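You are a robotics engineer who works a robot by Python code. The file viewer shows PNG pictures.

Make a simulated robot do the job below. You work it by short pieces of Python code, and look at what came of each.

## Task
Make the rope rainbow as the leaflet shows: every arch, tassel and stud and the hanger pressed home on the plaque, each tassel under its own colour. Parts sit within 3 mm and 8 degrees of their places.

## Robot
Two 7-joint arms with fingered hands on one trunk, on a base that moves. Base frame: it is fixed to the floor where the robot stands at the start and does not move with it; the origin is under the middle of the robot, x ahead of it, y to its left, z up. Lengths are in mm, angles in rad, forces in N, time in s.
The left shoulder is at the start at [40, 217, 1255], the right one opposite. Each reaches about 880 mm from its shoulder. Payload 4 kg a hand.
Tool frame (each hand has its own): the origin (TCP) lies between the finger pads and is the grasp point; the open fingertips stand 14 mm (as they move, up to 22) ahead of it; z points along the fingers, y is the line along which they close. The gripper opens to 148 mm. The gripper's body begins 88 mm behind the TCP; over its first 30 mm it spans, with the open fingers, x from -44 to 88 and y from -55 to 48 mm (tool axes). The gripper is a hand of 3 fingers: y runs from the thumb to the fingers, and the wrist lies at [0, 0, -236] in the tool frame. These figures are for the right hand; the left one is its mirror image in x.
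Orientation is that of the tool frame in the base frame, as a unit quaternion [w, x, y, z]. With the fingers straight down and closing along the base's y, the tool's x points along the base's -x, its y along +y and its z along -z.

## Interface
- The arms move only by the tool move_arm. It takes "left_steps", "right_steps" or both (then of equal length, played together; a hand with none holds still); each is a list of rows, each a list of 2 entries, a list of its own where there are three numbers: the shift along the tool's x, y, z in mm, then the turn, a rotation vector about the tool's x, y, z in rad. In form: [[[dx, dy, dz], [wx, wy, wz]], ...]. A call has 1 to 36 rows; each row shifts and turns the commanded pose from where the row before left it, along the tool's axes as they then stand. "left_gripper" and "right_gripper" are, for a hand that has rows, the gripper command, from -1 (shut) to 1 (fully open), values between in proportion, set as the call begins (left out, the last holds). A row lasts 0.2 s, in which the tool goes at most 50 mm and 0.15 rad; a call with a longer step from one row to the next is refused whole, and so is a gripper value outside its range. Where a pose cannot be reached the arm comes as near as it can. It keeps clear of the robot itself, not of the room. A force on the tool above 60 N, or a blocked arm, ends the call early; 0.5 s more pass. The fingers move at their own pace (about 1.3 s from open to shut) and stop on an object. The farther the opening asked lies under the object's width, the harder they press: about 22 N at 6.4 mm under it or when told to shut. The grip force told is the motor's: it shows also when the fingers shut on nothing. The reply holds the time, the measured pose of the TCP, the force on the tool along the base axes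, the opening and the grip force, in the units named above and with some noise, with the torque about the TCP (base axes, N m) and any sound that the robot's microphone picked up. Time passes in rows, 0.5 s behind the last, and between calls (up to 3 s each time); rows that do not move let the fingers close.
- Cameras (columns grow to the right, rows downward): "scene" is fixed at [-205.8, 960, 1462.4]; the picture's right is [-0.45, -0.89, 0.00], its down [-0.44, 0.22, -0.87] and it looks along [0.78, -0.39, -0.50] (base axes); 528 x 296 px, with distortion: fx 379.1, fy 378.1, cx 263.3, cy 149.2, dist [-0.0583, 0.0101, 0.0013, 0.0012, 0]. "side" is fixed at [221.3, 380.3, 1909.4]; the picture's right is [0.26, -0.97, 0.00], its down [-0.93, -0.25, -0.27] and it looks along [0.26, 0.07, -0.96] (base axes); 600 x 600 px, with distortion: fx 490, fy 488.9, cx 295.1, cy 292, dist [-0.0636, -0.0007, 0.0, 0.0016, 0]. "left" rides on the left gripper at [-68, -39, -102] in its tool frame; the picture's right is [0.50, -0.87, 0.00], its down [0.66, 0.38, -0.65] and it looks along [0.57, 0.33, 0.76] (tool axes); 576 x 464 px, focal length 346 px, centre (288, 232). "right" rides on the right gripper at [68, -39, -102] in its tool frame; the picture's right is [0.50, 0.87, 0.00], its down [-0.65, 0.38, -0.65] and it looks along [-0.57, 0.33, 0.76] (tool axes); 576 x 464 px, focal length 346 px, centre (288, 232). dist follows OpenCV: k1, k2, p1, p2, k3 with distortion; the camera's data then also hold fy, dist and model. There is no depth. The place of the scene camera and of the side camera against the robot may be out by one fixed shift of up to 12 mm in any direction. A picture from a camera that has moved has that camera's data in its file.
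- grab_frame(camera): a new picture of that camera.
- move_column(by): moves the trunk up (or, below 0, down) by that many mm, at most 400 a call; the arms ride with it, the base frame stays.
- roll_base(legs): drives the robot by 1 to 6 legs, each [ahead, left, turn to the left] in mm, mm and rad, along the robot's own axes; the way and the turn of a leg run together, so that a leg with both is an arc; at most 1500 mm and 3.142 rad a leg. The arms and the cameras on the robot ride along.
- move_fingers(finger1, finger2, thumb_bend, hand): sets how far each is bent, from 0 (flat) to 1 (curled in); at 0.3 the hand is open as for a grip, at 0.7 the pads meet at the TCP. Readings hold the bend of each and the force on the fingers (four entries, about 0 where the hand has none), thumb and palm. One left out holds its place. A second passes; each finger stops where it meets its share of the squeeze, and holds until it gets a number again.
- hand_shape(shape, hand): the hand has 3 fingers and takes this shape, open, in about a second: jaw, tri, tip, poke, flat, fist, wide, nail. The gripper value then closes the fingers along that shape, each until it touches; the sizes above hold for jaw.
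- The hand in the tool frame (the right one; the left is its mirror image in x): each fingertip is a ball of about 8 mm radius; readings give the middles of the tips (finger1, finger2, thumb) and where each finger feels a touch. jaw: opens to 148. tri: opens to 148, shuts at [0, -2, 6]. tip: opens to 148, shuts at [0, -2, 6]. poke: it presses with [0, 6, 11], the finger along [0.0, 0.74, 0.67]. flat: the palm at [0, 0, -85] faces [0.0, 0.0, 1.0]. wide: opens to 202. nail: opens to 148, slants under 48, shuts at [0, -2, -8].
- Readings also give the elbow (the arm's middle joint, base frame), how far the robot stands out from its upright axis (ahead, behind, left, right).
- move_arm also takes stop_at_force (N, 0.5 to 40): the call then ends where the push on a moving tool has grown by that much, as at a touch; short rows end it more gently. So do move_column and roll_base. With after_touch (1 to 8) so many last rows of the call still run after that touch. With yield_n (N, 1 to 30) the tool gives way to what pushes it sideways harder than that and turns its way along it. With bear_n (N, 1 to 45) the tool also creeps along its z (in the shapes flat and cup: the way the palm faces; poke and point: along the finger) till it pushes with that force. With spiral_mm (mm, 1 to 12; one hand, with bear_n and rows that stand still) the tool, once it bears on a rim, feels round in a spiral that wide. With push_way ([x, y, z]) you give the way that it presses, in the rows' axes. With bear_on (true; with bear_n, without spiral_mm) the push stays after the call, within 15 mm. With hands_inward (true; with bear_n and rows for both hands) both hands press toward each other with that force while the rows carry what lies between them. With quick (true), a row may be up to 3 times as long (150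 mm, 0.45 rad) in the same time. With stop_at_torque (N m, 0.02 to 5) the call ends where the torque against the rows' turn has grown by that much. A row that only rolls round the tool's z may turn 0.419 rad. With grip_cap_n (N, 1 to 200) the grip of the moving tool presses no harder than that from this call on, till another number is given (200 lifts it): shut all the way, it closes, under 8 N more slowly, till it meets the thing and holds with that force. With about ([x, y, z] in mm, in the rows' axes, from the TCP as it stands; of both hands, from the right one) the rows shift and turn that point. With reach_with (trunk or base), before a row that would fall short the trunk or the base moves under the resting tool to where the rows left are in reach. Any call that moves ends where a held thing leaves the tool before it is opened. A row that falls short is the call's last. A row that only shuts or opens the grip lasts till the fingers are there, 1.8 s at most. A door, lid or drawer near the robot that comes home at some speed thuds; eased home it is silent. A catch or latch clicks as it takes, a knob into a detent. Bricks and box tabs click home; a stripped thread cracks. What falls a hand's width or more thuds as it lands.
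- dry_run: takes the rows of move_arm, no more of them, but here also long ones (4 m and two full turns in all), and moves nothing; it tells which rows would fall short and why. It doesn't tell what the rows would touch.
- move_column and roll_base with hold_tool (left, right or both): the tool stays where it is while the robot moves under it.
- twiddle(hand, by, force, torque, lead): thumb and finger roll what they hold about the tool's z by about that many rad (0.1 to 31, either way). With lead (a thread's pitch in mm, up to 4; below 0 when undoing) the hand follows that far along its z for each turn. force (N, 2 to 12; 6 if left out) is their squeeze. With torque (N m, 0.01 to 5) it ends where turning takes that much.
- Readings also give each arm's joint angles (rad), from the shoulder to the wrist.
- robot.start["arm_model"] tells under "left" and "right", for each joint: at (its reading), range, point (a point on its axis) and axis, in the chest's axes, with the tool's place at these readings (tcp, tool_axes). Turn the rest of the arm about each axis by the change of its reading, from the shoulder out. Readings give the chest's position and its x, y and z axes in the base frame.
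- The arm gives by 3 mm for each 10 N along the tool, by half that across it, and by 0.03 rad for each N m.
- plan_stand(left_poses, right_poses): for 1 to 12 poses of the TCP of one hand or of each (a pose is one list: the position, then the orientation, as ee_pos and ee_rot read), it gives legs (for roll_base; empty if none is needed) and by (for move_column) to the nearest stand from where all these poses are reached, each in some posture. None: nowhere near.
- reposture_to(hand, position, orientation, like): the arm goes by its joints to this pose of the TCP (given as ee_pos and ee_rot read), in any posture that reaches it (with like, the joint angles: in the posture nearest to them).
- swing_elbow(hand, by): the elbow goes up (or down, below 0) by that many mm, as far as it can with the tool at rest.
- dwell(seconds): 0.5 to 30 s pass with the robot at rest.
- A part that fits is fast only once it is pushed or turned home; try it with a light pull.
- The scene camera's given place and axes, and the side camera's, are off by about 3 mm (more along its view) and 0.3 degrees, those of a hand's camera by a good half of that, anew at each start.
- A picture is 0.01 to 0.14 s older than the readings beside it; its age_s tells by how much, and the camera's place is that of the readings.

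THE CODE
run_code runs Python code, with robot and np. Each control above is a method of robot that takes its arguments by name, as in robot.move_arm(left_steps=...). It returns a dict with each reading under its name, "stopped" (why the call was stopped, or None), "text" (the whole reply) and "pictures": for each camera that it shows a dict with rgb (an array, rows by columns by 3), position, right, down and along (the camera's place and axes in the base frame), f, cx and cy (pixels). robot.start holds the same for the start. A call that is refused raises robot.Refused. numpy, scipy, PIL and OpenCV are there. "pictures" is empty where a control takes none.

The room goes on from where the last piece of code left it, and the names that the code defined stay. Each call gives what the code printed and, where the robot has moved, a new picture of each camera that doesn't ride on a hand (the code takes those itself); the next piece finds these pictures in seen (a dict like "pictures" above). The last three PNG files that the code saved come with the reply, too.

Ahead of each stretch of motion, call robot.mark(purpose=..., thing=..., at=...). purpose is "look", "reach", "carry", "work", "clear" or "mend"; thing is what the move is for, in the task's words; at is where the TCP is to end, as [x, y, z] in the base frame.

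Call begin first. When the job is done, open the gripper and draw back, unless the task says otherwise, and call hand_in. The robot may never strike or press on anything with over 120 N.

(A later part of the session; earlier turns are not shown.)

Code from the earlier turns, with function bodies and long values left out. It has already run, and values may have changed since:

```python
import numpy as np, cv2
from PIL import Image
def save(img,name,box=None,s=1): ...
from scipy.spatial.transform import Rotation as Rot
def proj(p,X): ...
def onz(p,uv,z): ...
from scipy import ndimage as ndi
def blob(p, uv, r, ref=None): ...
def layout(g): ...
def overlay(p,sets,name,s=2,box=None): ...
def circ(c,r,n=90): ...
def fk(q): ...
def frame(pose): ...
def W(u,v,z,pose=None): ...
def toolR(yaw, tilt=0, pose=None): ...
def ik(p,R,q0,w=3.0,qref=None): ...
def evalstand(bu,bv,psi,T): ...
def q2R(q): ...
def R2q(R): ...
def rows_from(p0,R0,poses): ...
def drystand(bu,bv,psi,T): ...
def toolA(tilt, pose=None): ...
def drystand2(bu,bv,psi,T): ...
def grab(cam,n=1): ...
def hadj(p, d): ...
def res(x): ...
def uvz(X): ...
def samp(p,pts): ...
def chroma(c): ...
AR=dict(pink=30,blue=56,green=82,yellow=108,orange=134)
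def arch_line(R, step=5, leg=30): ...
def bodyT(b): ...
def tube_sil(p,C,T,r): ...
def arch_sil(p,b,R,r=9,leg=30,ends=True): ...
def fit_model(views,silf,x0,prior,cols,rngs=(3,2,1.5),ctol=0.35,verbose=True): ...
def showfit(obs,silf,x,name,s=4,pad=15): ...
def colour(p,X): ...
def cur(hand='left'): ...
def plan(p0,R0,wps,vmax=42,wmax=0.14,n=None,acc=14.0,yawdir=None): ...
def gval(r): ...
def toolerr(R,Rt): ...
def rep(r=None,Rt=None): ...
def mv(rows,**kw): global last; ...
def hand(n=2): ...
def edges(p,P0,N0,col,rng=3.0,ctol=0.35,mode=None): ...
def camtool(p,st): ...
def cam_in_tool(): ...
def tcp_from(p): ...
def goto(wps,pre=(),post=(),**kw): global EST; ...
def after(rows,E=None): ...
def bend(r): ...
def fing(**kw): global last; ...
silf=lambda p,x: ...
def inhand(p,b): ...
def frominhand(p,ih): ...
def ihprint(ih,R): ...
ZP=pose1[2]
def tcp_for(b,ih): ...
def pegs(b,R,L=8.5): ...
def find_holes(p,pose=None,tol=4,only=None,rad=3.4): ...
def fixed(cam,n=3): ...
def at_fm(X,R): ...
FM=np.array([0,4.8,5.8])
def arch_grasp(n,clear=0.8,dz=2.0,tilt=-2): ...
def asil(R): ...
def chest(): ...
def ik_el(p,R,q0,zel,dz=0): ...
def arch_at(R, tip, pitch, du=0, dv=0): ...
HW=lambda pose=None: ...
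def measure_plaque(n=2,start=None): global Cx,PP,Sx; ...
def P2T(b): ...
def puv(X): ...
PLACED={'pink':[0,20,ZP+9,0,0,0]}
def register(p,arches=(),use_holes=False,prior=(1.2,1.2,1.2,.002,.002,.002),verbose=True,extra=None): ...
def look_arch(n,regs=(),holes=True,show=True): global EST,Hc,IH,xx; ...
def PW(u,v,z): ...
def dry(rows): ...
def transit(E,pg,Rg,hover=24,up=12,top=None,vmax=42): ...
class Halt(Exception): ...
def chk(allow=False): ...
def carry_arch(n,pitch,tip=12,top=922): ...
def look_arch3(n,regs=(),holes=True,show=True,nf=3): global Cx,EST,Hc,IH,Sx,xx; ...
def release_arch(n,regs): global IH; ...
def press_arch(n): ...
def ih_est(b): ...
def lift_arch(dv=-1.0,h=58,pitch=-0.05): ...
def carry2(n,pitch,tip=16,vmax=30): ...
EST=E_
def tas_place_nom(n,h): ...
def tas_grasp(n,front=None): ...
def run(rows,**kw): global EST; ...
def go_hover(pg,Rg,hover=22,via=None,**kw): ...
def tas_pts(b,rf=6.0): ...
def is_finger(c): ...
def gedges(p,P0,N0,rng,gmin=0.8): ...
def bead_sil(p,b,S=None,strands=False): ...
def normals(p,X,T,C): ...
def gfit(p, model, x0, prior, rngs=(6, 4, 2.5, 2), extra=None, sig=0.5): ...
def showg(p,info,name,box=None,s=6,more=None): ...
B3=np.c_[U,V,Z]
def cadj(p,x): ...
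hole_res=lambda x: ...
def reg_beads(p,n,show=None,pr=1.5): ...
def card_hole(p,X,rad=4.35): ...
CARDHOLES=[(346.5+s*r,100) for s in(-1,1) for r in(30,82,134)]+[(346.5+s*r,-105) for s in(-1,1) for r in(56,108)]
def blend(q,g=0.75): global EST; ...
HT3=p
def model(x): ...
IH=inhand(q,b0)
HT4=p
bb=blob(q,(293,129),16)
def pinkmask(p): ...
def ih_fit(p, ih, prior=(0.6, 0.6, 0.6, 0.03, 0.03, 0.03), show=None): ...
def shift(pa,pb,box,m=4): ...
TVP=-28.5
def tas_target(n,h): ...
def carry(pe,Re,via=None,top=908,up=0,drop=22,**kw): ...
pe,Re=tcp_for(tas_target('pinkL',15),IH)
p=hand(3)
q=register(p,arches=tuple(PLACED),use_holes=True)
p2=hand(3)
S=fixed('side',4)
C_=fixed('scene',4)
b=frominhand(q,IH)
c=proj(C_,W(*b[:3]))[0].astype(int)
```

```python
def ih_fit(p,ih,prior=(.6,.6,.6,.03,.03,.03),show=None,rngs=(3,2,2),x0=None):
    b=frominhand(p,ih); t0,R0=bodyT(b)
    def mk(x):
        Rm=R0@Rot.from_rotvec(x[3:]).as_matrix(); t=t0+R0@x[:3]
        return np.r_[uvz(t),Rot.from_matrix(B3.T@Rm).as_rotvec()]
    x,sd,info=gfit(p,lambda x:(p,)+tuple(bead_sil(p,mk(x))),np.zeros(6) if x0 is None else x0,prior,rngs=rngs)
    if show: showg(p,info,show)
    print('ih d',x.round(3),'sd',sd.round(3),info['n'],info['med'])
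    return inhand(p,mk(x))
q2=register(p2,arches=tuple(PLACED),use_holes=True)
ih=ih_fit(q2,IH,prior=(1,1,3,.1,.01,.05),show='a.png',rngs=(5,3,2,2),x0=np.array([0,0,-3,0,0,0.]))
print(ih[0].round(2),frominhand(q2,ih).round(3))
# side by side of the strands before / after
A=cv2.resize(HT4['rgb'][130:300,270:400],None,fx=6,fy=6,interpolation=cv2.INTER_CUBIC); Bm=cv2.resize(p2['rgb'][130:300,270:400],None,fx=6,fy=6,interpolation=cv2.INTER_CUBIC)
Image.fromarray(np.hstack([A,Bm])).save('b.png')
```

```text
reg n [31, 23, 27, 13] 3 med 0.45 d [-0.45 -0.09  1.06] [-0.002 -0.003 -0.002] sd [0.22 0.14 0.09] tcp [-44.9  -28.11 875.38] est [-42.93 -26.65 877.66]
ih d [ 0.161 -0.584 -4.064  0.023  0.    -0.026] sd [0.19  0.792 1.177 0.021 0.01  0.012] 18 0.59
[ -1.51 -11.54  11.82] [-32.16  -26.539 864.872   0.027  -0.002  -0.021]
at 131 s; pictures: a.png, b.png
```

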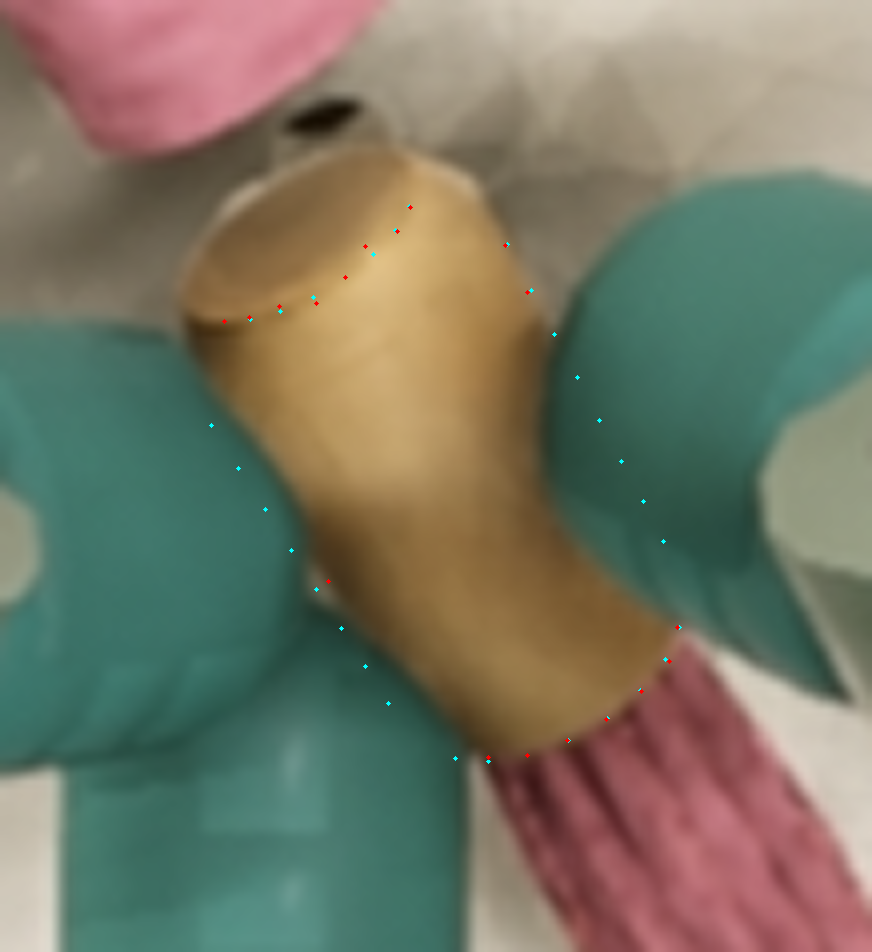

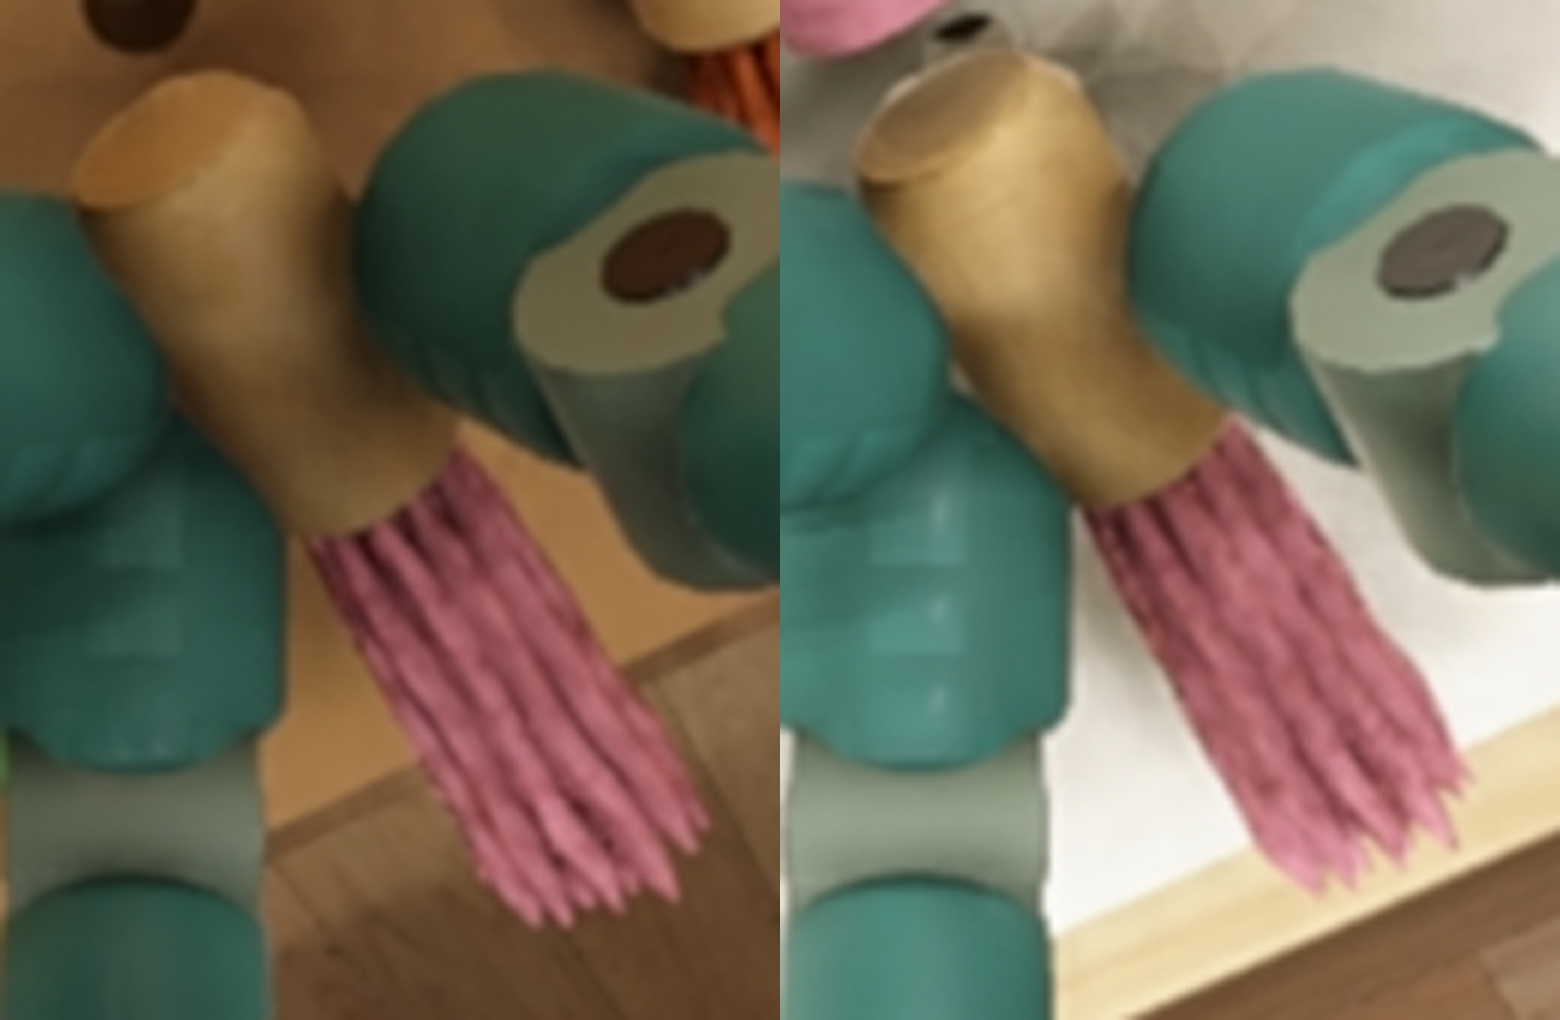

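```python
def strand_sil(p,b):
    t,Rm=bodyT(b); ax=Rm[:,1]; ys=np.linspace(-18,-50,9); Xs=[];Ts=[];Cs=[]
    for y in ys:
        r=6.5+(-13.4-y)/46*2.5
        X,T,C=tube_sil(p,(t+y*ax)[None],ax[None],r); Xs.append(X);Ts.append(T);Cs.append(C)
    return np.concatenate(Xs),np.concatenate(Ts),np.concatenate(Cs)
def unwrap(p,b,ph0=0.35):
    t,Rm=bodyT(b); ys=np.arange(-15,-60,-0.15); ph=ph0+np.radians(np.arange(-80,80.1,0.5))
    Y,P_=np.meshgrid(ys,ph,indexing='ij'); r=6.0+(-13.4-Y)/46*2.3
    X=np.stack([r*np.sin(P_),Y,r*np.cos(P_)],-1)@Rm.T+t
    return samp(p,proj(p,X.reshape(-1,3))).reshape(Y.shape+(3,))
def ih_fit(p,ih,prior=(.6,.6,.6,.03,.03,.03),show=None,rngs=(3,2,2),x0=None,strands=True):
    b=frominhand(p,ih); t0,R0=bodyT(b)
    def mk(x):
        Rm=R0@Rot.from_rotvec(x[3:]).as_matrix(); t=t0+R0@x[:3]
        return np.r_[uvz(t),Rot.from_matrix(B3.T@Rm).as_rotvec()]
    def model(x):
        a=bead_sil(p,mk(x))
        if strands: s_=strand_sil(p,mk(x)); a=[np.r_[i,j] for i,j in zip(a,s_)]
        return (p,)+tuple(a)
    x,sd,info=gfit(p,model,np.zeros(6) if x0 is None else x0,prior,rngs=rngs)
    if show: showg(p,info,show)
    print('ih d',x.round(3),'sd',sd.round(3),info['n'],info['med'])
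    return inhand(p,mk(x))
ia=ih_fit(HT3,IH,prior=(.6,.6,.3,.01,.001,.03))
ib=ih_fit(HT4,IH,prior=(.6,.6,1,.05,.001,.03),show='a.png')
ic=ih_fit(q2,IH,prior=(1,1,3,.1,.001,.05),show='b.png',rngs=(5,3,2,2),x0=np.array([0,0,-3,0,0,0.]))
print(ia[0],ib[0],ic[0],frominhand(q2,ic))
ims=[unwrap(p_,frominhand(p_,i_)) for p_,i_ in((HT3,ia),(HT4,ib),(q2,ic))]
def nrm(a): 
    g=a.mean(2); return np.clip(128+(g-ndi.gaussian_filter(g,25))*5,0,255)
Image.fromarray(np.vstack([np.clip(a*1.3,0,255) for a in ims]).astype(np.uint8)).resize((963,1350)).save('c.png')
```

```text
ih d [-0.056  0.026 -0.096  0.002 -0.    -0.008] sd [0.081 0.185 0.262 0.007 0.001 0.003] 36 0.51
ih d [-0.071 -0.159 -0.394  0.048 -0.     0.002] sd [0.102 0.415 0.604 0.012 0.001 0.003] 37 0.63
ih d [ 0.246 -0.459 -4.     0.005  0.    -0.001] sd [0.134 0.737 1.067 0.022 0.001 0.004] 37 0.7
[ -2.118 -11.738   7.848] [ -1.933 -11.693   8.143] [ -1.634 -11.632  11.763] [-32.075 -26.414 864.936   0.01   -0.003   0.004]
at 131 s; pictures: a.png, b.png, c.png
```

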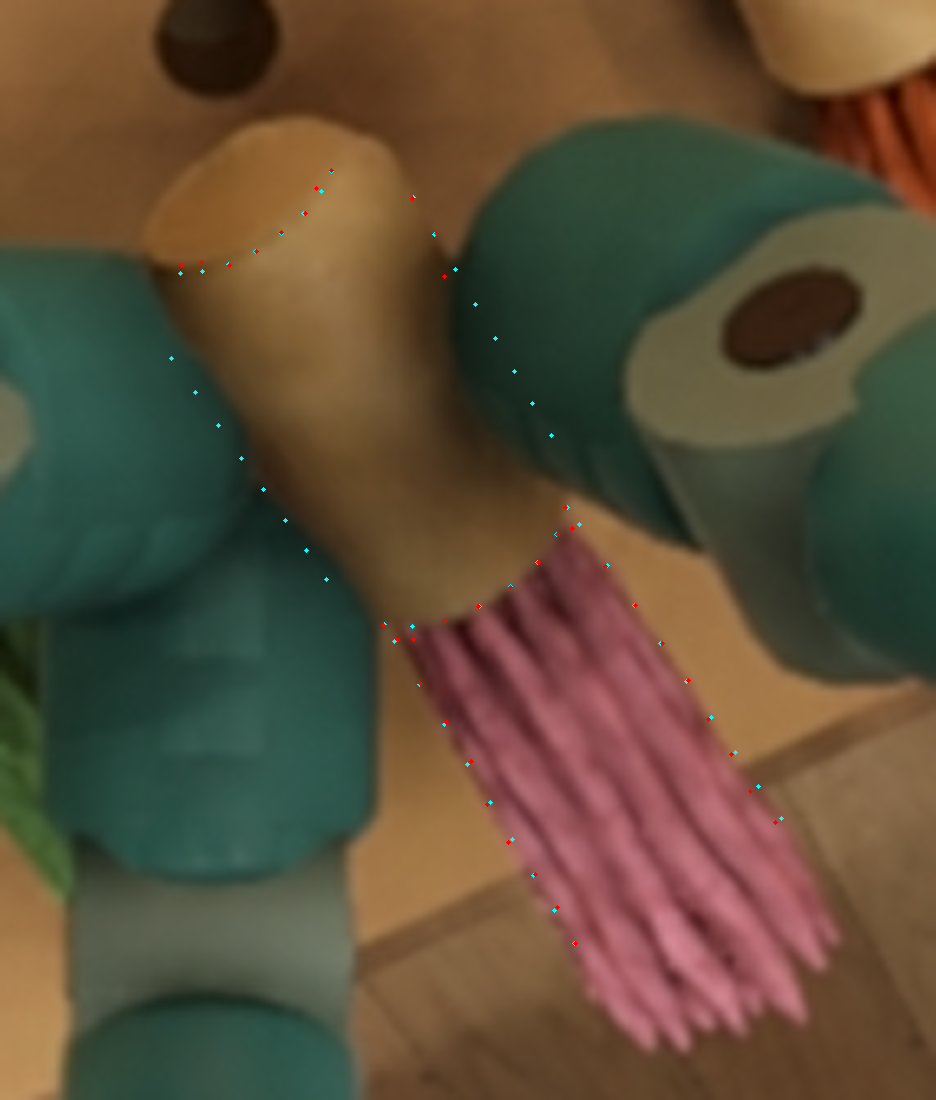

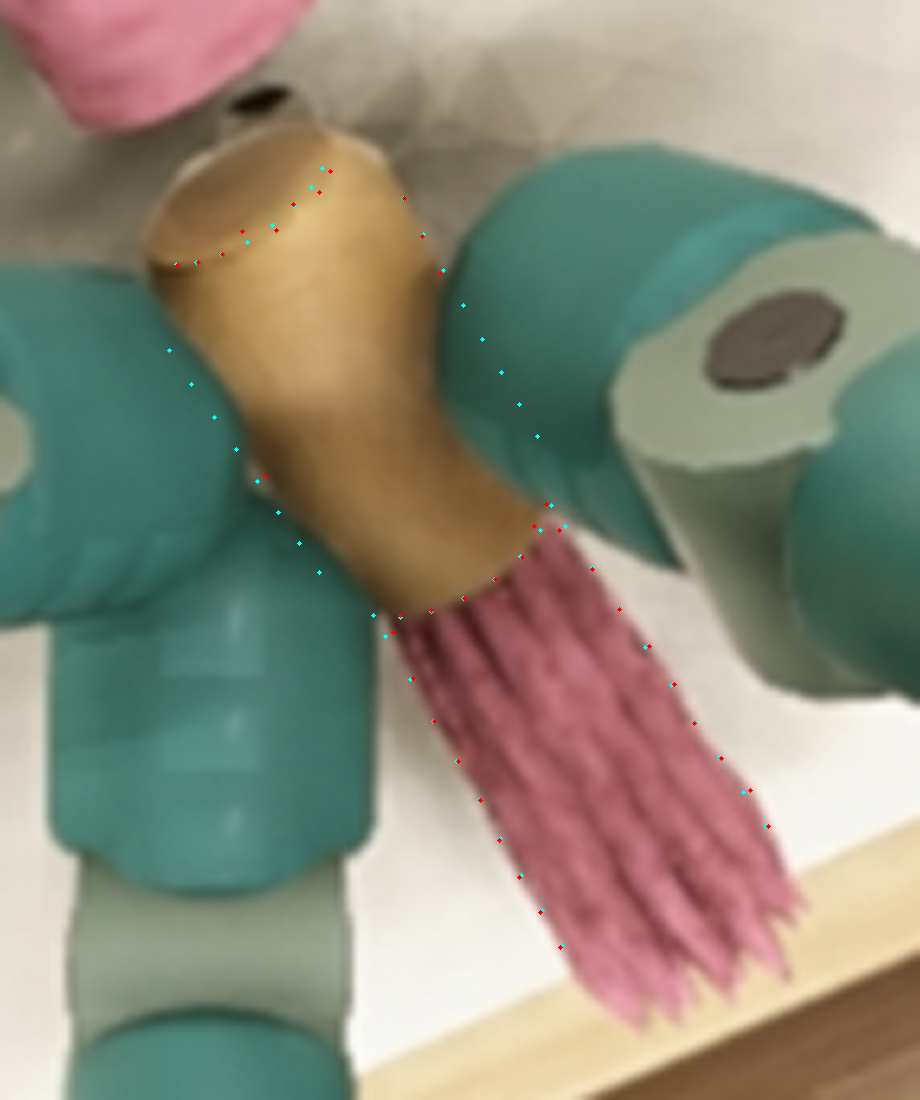

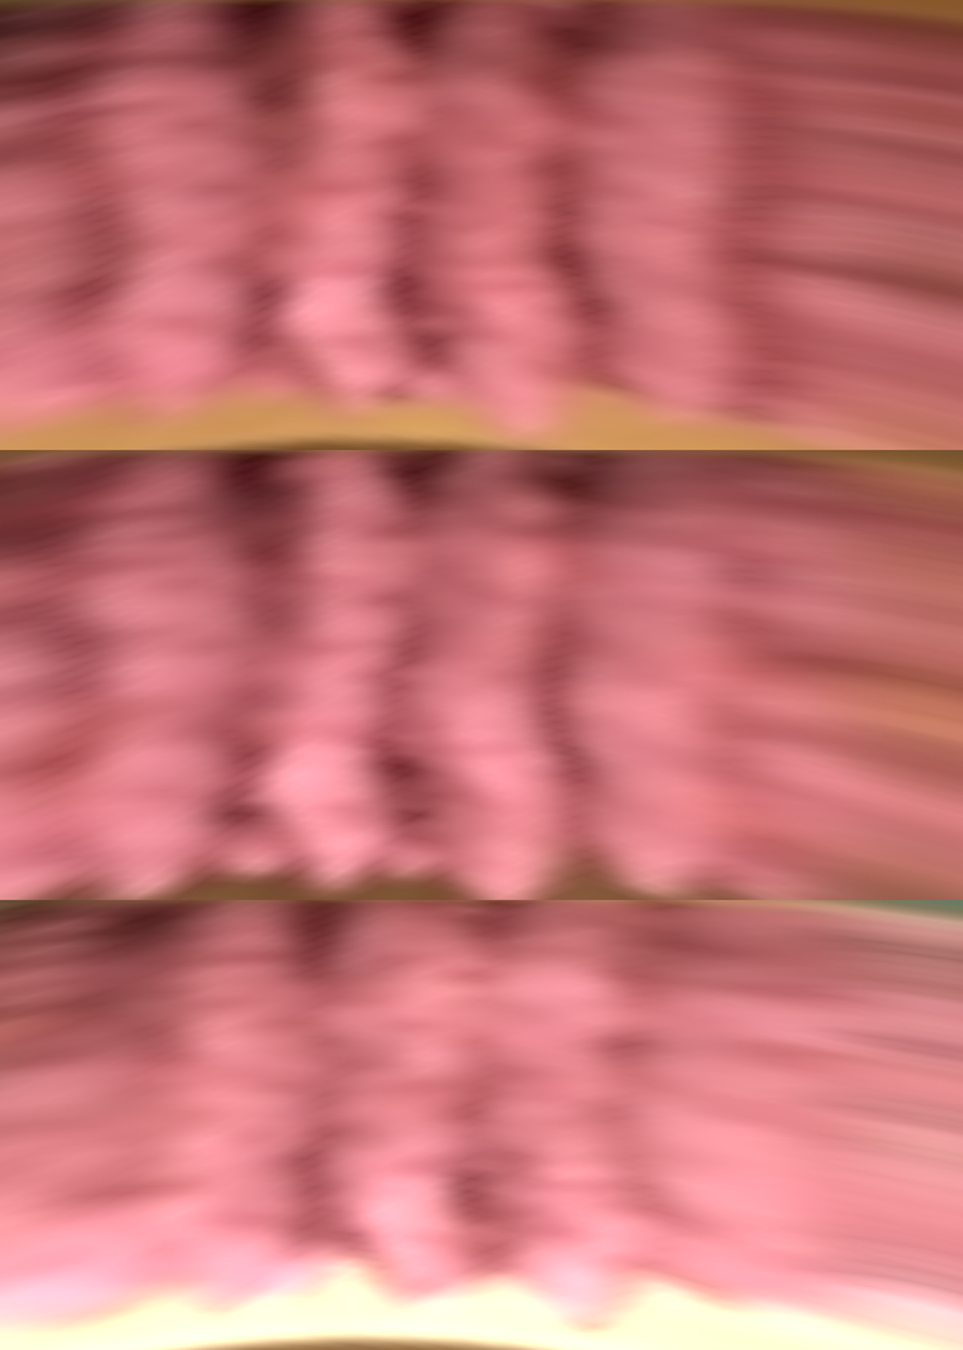

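```python
def hp(a):
    g=a.mean(2); g=g/ndi.gaussian_filter(g,(30,30))-1; return ndi.gaussian_filter(g,(6,1))
def roll_of(p,ih,ref):
    A=hp(unwrap(p,frominhand(p,ih)))[10:230]; R_=ref[10:230]
    sh=np.arange(-40,41); cs=[np.corrcoef(R_[:,80:230].ravel(),A[:,80+s:230+s].ravel())[0,1] for s in sh]
    k=int(np.argmax(np.array(cs)-0.0001*sh**2*0.5)); return np.radians(sh[k]*0.5),round(cs[k],2)
REF=hp(unwrap(HT3,frominhand(HT3,ia)))
print([roll_of(p_,i_,REF) for p_,i_ in((HT3,ia),(HT4,ib),(q2,ic))])
def pegs(b,L=17.0):
    t,Rm=bodyT(b); return np.array([[0,6.5,-L],[0,-7.5,-L]])@Rm.T+t
def tas_state(q,n,ih0,ref,dz=0,pitch=0,show=None,pr=(1,.35,2,.012,.001,.03)):
    ih=ih_fit(q,ih0,prior=pr,show=show,rngs=(4,3,2,2),x0=np.array([0,0,dz,pitch,0,0.]))
    r,c=roll_of(q,ih,ref); ih=(ih[0],ih[1]@Rot.from_rotvec([0,r,0]).as_matrix()); b=frominhand(q,ih)
    u=AR[n[:-1]]*(-1 if n[-1]=='L' else 1); e=puv(pegs(b))-[[u,-22,ZP],[u,-36,ZP]]
    e[:,2]=uvz(pegs(b))[:,2]-ZP
    print('ih',ih[0].round(2),'roll',round(np.degrees(r),1),c,'b',b.round(3),'peg err',e.round(2).tolist())
    return ih,e
ih,e=tas_state(q2,'pinkL',IH,REF,dz=-3.8,pitch=0.025)
```

```text
[(np.float64(0.0), np.float64(1.0)), (np.float64(-0.026179938779914945), np.float64(0.9)), (np.float64(0.19198621771937624), np.float64(0.8))]
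ih d [ 0.575 -0.169 -3.479  0.028  0.    -0.011] sd [0.108 0.285 0.443 0.009 0.001 0.003] 36 0.61
ih [ -1.93 -12.01  11.28] roll 11.0 0.8 b [-31.749 -26.125 865.46    0.033   0.19   -0.003] peg err [[-4.54, -0.96, 0.8], [-4.62, -0.95, 0.35]]
at 131 s; pictures: none, as the robot has not moved
```

```python
blend(q2,1.0); p0,R0=EST
goto([(p0+B3@[1.0,0.2,1.1],R0),(p0+B3@[4.2,0.9,1.2],R0)],n=2); rep()
p=hand(2); q=register(p,arches=tuple(PLACED),use_holes=True); HT6=q
ih,e=tas_state(q,'pinkL',IH,REF,dz=-3.9,pitch=0.03,show='a.png')
em=e.mean(0)
if np.hypot(em[0]+0.25,em[1])<1.5:
    p0,R0=EST; c=np.array([-0.25-em[0],-em[1],0])*0.8
    goto([(p0+B3@(c+[0,0,-0.3]),R0),(p0+B3@(c+[-0.3,0,-em[2]-6]),R0)],n=4,stop_at_force=2.5); rep()
    p=hand(2); q=register(p,arches=tuple(PLACED),use_holes=True); HT7=q
    ih,e=tas_state(q,'pinkL',IH,REF,dz=-3.9,pitch=0.03,show='b.png')
```

```text
t 131.3 stop None uvz [-39.19 -27.49 876.  ] F [-0.1  0.4  0.6] M [ 0.03  0.04 -0.03] gap 14.7 grip 4.6 
    left_bend: [0.71, 0.71, 0.61]
    left_finger forces: [0.1, 0.0, 0.0, 0.0, 3.0, 0.0]
    left_fingertips: [[-6.0, 2.1, 5.6], [5.8, 1.8, 5.8], [0.3, -24.2, 5.9]]
    left_touch: [-, -, [-0.4, -18.9, 7.5]]
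    left_joint angles: [1.232, 2.225, -2.007, 1.936, -1.735, 0.935, -1.573]
    left joints allow a turn about the tool's z of: [1.396, -5.236]
reg n [32, 26, 26, 3, 12] 4 med 0.44 d [-0.43  0.48  1.07] [-0.    -0.001 -0.001] sd [0.21 0.15 0.08] tcp [-40.02 -27.67 876.21] est [-40.7  -27.21 876.58]
ih d [ 0.586 -0.168 -3.434  0.032  0.    -0.012] sd [0.104 0.285 0.444 0.009 0.001 0.003] 36 0.59
ih [ -1.93 -12.03  11.24] roll 10.5 0.8 b [-26.847 -25.704 866.35    0.036   0.18   -0.004] peg err [[0.52, -0.48, 1.69], [0.43, -0.47, 1.19]]
t 132.5 stop None uvz [-40.83 -26.72 867.5 ] F [-1.2  0.4  1.7] M [-0.02 -0.02 -0.01] gap 14.7 grip 5.1 
    left_bend: [0.71, 0.71, 0.61]
    left_finger forces: [0.1, 0.0, 0.0, 0.0, 3.3, 0.0]
    left_fingertips: [[-6.0, 2.1, 5.6], [5.5, 2.2, 5.7], [0.3, -24.2, 5.9]]
    left_touch: [-, -, [0.3, -18.9, 8.0]]
    left_joint angles: [1.244, 2.213, -2.035, 1.925, -1.738, 0.915, -1.564]
    left joints allow a turn about the tool's z of: [1.396, -5.236]
reg n [32, 24, 25, 8, 14] 4 med 0.46 d [-0.7   0.99  0.73] [-0.001 -0.004 -0.001] sd [0.2  0.13 0.08] tcp [-40.54 -28.02 868.44] est [-41.58 -26.83 869.14]
ih d [ 0.326  0.168 -2.9    0.017  0.    -0.009] sd [0.1   0.287 0.444 0.008 0.001 0.003] 37 0.65
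ih [ -2.26 -11.82  10.68] roll 11.5 0.8 b [-27.637 -25.693 859.114   0.023   0.198  -0.001] peg err [[-0.58, -0.68, -5.58], [-0.63, -0.68, -5.9]]
at 132 s; pictures: scene, side, a.png, b.png
```

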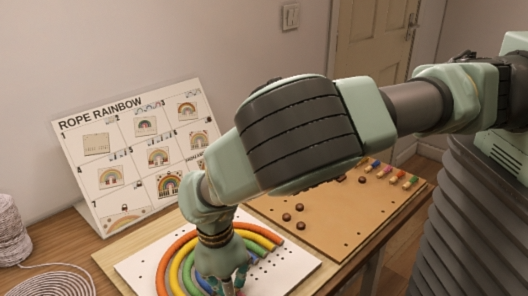

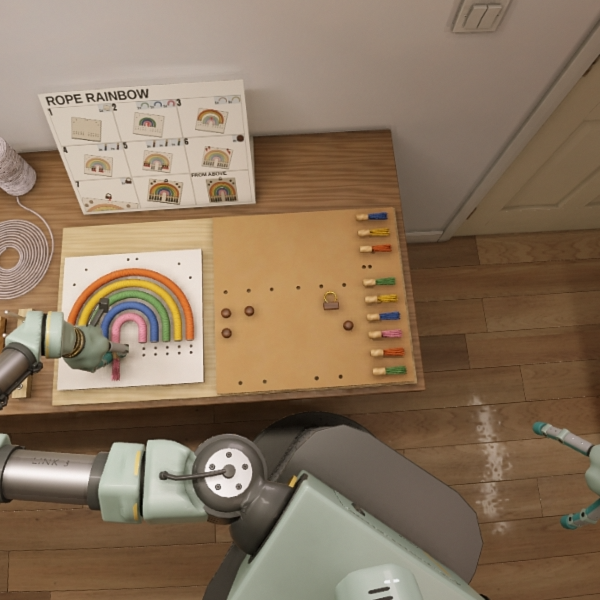

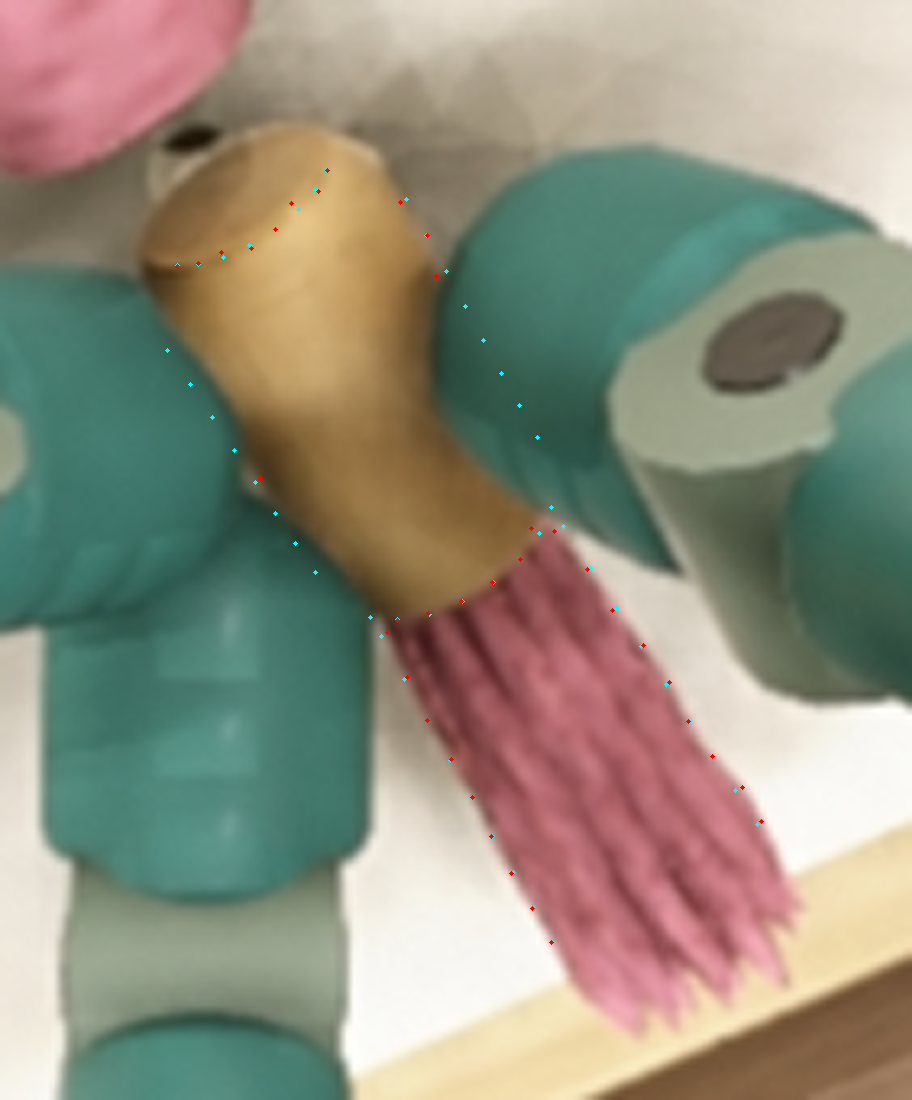

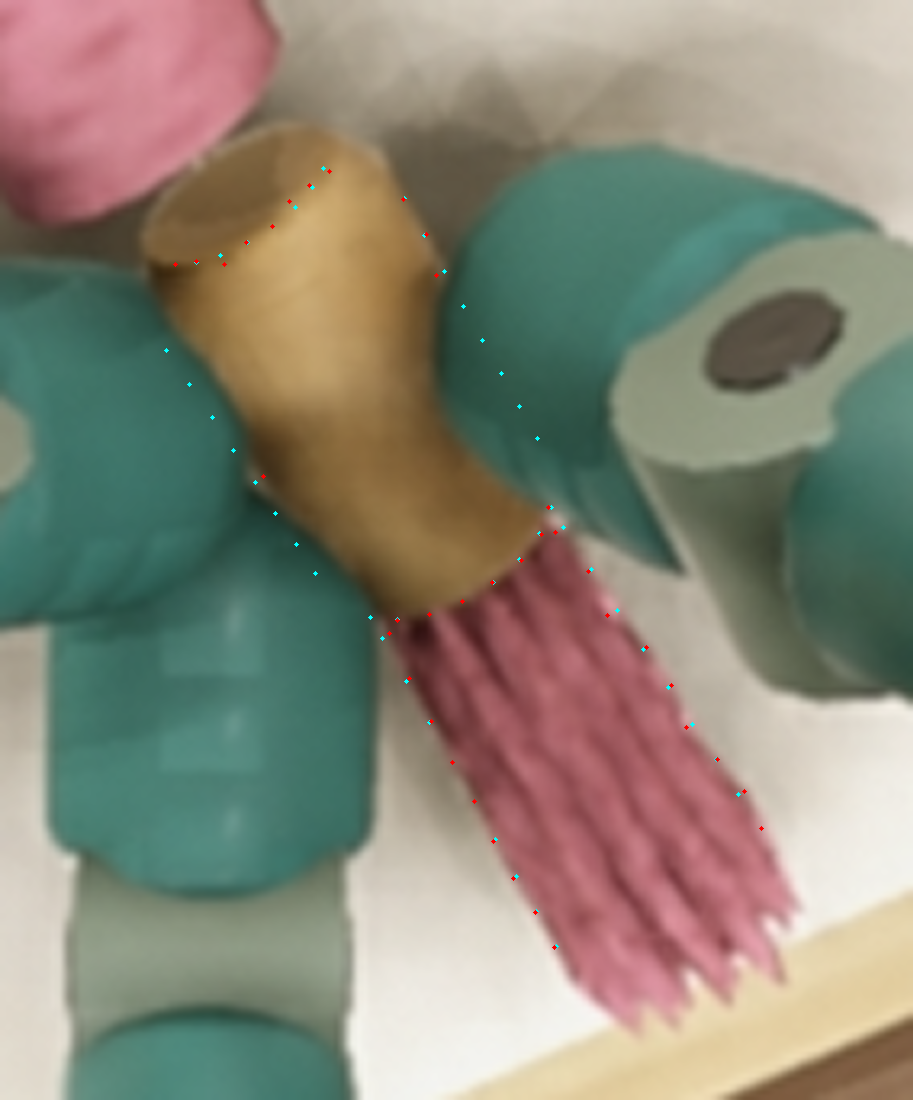

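```python
blend(q,0.9)
robot.mark(purpose='work',thing='pink tassel',at=[float(a) for a in at_fm(PW(-30,TVP,ZP+16+7),Re)[0]])
fing(finger1=0.697,finger2=0.697,thumb_bend=0.577); rep()
p=hand(2); q=register(p,arches=tuple(PLACED),use_holes=True); HT8=q
bt=tas_target('pinkL',0); ihs=inhand(q,bt)
ih,e=tas_state(q,'pinkL',ihs,REF,dz=0.5,pitch=0.0,show='a.png',pr=(1,.5,2,.03,.001,.03))
```

```text
t 133.4 stop None uvz [-40.51 -27.04 867.1 ] F [-0.3  0.2 -0.3] M [-0.03  0.   -0.04] gap 22.9 grip 0.1 
    left_mean force: [-0.12, 0.2, 0.48]
    left_bend: [0.69, 0.69, 0.57]
    left_finger forces: [0.1, 0.1, 0.1, 0.0, 0.0, 0.0]
    left_fingertips: [[-7.7, 4.5, 5.8], [7.7, 5.2, 6.1], [0.2, -32.1, 6.3]]
    left_joint angles: [1.244, 2.213, -2.037, 1.927, -1.74, 0.915, -1.564]
reg n [31, 24, 24, 5, 16] 4 med 0.46 d [-0.67  0.84  0.71] [-0.001 -0.004 -0.001] sd [0.2  0.13 0.08] tcp [-40.26 -28.41 868.05] est [-40.64 -27.9  868.51]
ih d [ 1.543 -0.622  2.433  0.031  0.    -0.032] sd [0.106 0.391 0.602 0.013 0.001 0.003] 38 0.99
ih [ -3.1  -10.36  10.63] roll -9.5 0.61 b [-28.827 -25.244 858.611   0.028  -0.166  -0.035] peg err [[4.56, -0.2, -6.13], [4.11, -0.19, -6.56]]
at 133 s; pictures: scene, side, a.png
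```

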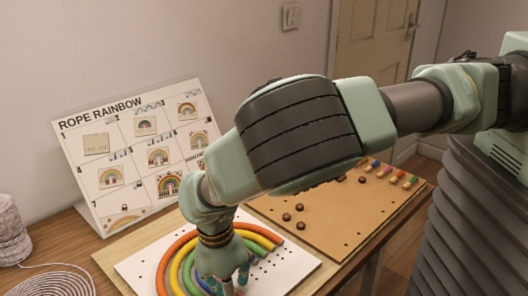

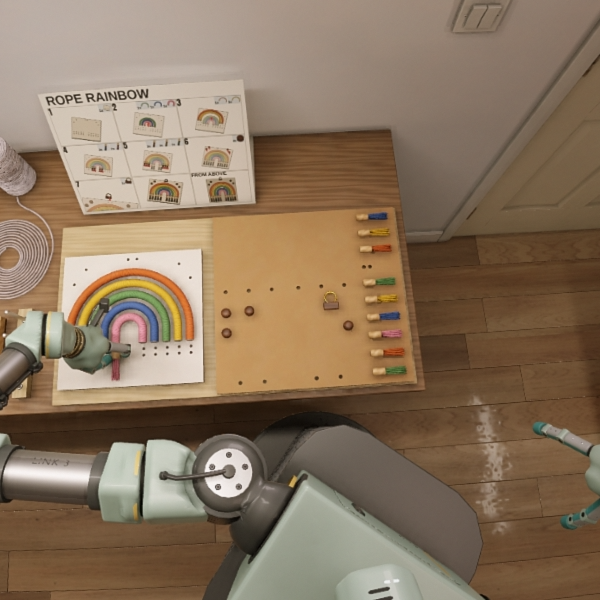

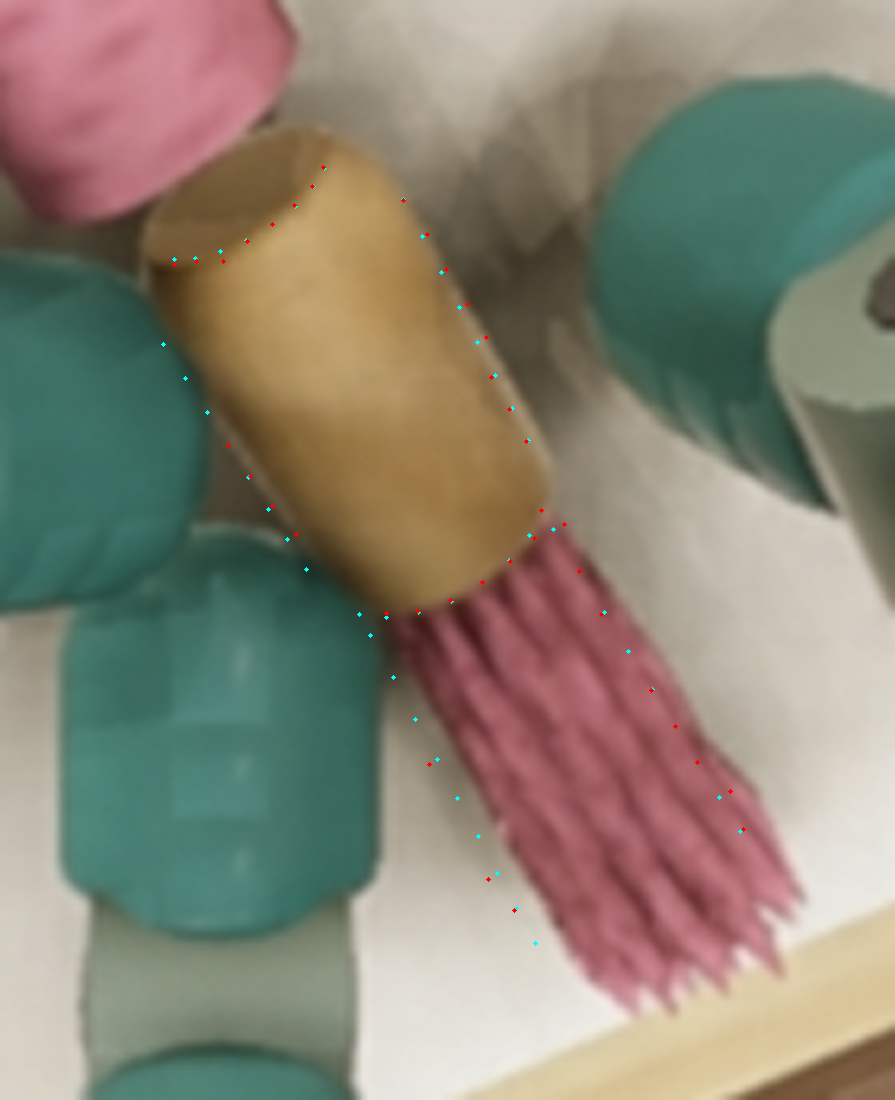

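```python
blend(q,0.9); p0,R0=EST; print(uvz(p0+R0@FM))
vv=TVP-0.8
goto([(p0+[0,0,11],R0),at_fm(PW(-33,vv,879),R0),at_fm(PW(-24.5,vv,876.5),R0)],n=4); chk()
p=hand(2); q=register(p,arches=tuple(PLACED),use_holes=True); blend(q,0.9); print('fm',puv(EST[0]+EST[1]@FM),uvz(EST[0]+EST[1]@FM))
R0=EST[1]
goto([at_fm(PW(-26,vv,874),R0),at_fm(PW(-30,vv,871),R0),at_fm(PW(-30.2,vv,867),R0)],n=6,stop_at_force=8); rep()
p=hand(2); q=register(p,arches=tuple(PLACED),use_holes=True); HT9=q; print('fm',uvz(tcp_from(q)[0]+tcp_from(q)[1]@FM))
overlay(q,[(tas_pts(bt),(0,255,255))],'a.png',s=4,box=(180,90,440,330))
```

```text
[-44.45  -28.326 861.809]
reg n [37, 36, 26, 8, 17] 5 med 0.42 d [ 0.13 -0.4   1.29] [-0.001 -0.001 -0.001] sd [0.22 0.14 0.07] tcp [-20.4  -24.8  883.16] est [-20.72 -25.45 882.78]
fm [-24.208 -28.711  28.658] [-24.578 -24.834 876.836]
t 136.5 stop stopped in row 6 (left hand): the force on the tool changed by as much as was asked; the commanded pose now lies on the row's line, as far along as the tool got uvz [-25.22 -24.67 878.5 ] F [1.4 0.5 4.7] M [-0.03  0.02 -0.02] gap 24.4 grip 2.1 
    left_bend: [0.69, 0.69, 0.57]
    left_finger forces: [1.1, 3.6, 0.1, 0.0, 0.0, 0.0]
    left_fingertips: [[-7.9, 5.9, 6.0], [8.9, 5.3, 5.5], [0.2, -32.1, 6.3]]
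    left_touch: [[-4.0, 9.9, 14.9], [5.4, 9.6, 15.2], -]
    left_joint angles: [1.222, 2.215, -1.986, 1.977, -1.768, 0.942, -1.51]
    left joints allow a turn about the tool's z of: [1.396, -5.236]
    heard: snap
    stopped in row 6 (left hand): the force on the tool changed by as much as was asked; the commanded pose now lies on the row's line, as far along as the tool got
reg n [37, 34, 26, 9, 18] 5 med 0.38 d [ 0.38 -0.02  0.06] [-0.001 -0.002 -0.002] sd [0.21 0.13 0.08] tcp [-25.49 -24.87 879.47] est [-25.22 -24.67 878.5 ]
fm [-29.64  -24.844 873.183]
at 136 s; pictures: scene, side, a.png
```

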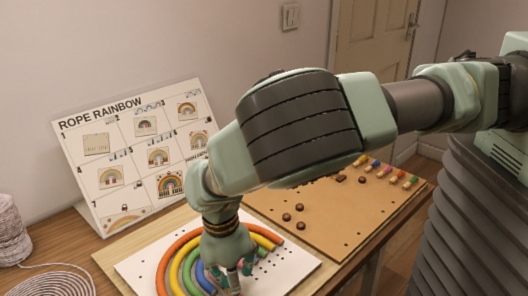

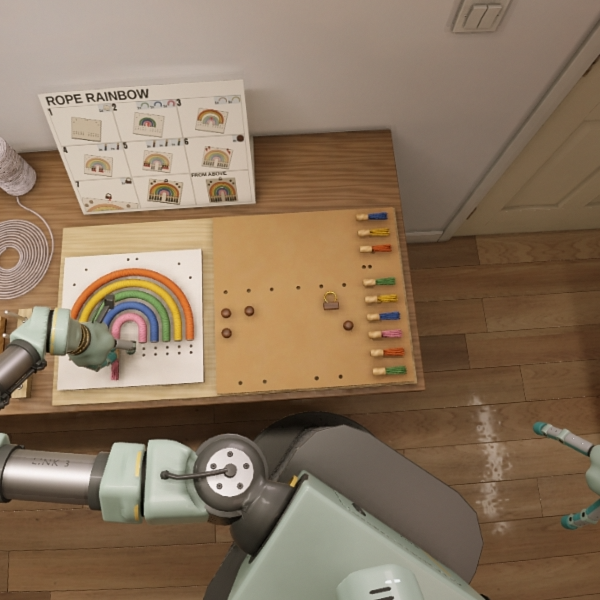

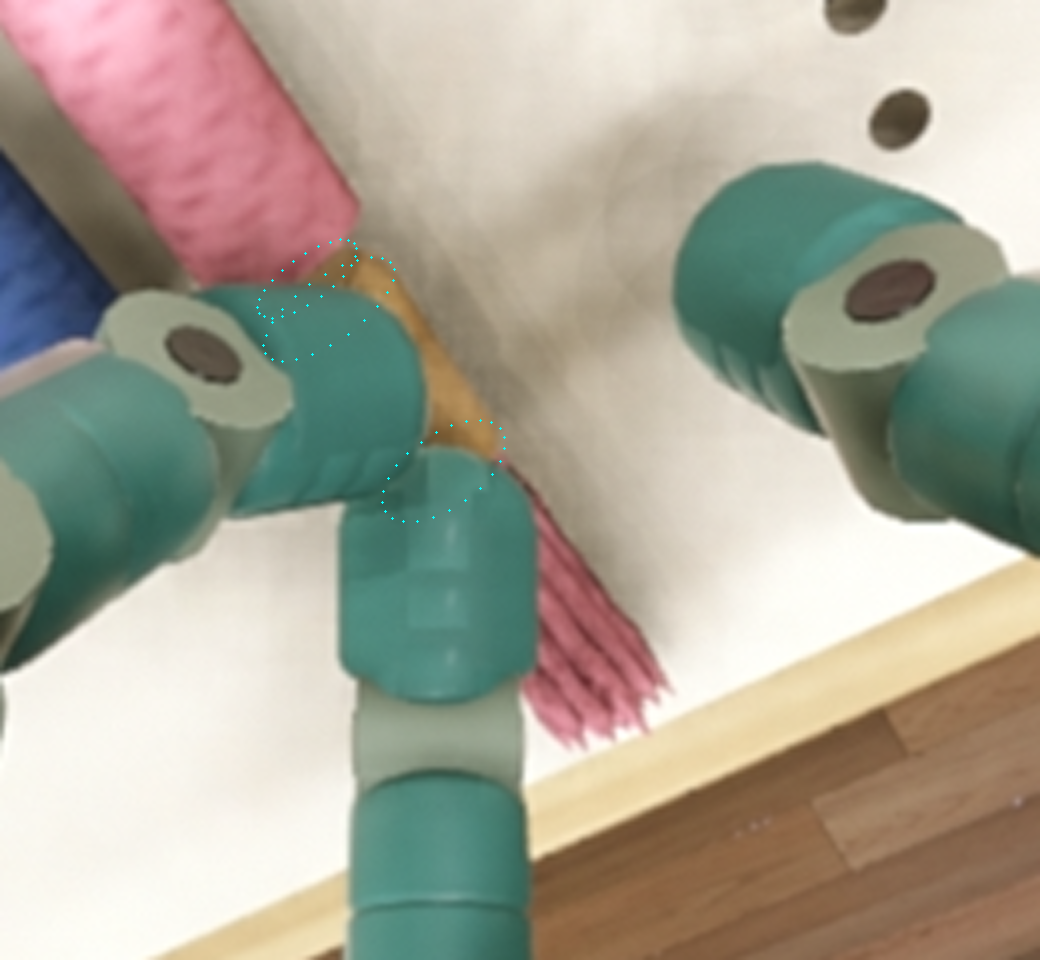

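```python
blend(q,0.7); DONE=['pinkL']
CARDHOLES+= [(529.5,140),(543.5,140)]
n='pinkR'; pg,Rg=tas_grasp(n)
robot.mark(purpose='reach',thing='pink tassel',at=[float(a) for a in pg])
go_hover(pg,Rg,hover=22,via=(270,50))
p=hand(2); q=reg_beads(p,n,show='a.png'); 
measure_plaque()
c=proj(Sx,PW(-30,-45,ZP))[0].astype(int); save(Sx['rgb'],'b.png',box=(c[0]-45,c[1]-45,c[0]+75,c[1]+35),s=9)
```

```text
(early stop) [-25.225 -25.301 884.   ]
t 141.8 stop None uvz [536.72 -29.83 885.  ] F [ 0.2 -0.2  0.7] M [ 0.01 -0.01  0.  ] gap 23.3 grip 0.1 rot [0.002 0.003 0.   ]
    left_bend: [0.69, 0.69, 0.57]
    left_finger forces: [0.1, 0.0, 0.0, 0.0, 0.0, 0.0]
    left_fingertips: [[-9.3, 5.6, 6.8], [8.9, 5.3, 5.5], [0.2, -32.1, 6.3]]
    left_joint angles: [1.251, 0.675, -1.545, 2.011, -2.293, 1.763, 1.436]
    left joints allow a turn about the tool's z of: [4.712, -1.92]
beads [-20, 20, 60] holes 1 n 90 med 0.29 d [ 0.732 -0.853  1.814 -0.001 -0.001 -0.001] sd [0.22 0.22 0.14] tcp [536.58 -30.64 885.96] est [537.5  -27.61 885.04]
plaque n [24, 15] rms 0.08 uv [-0.35   3.883] yaw -0.0003
at 142 s; pictures: scene, side, a.png, b.png
```

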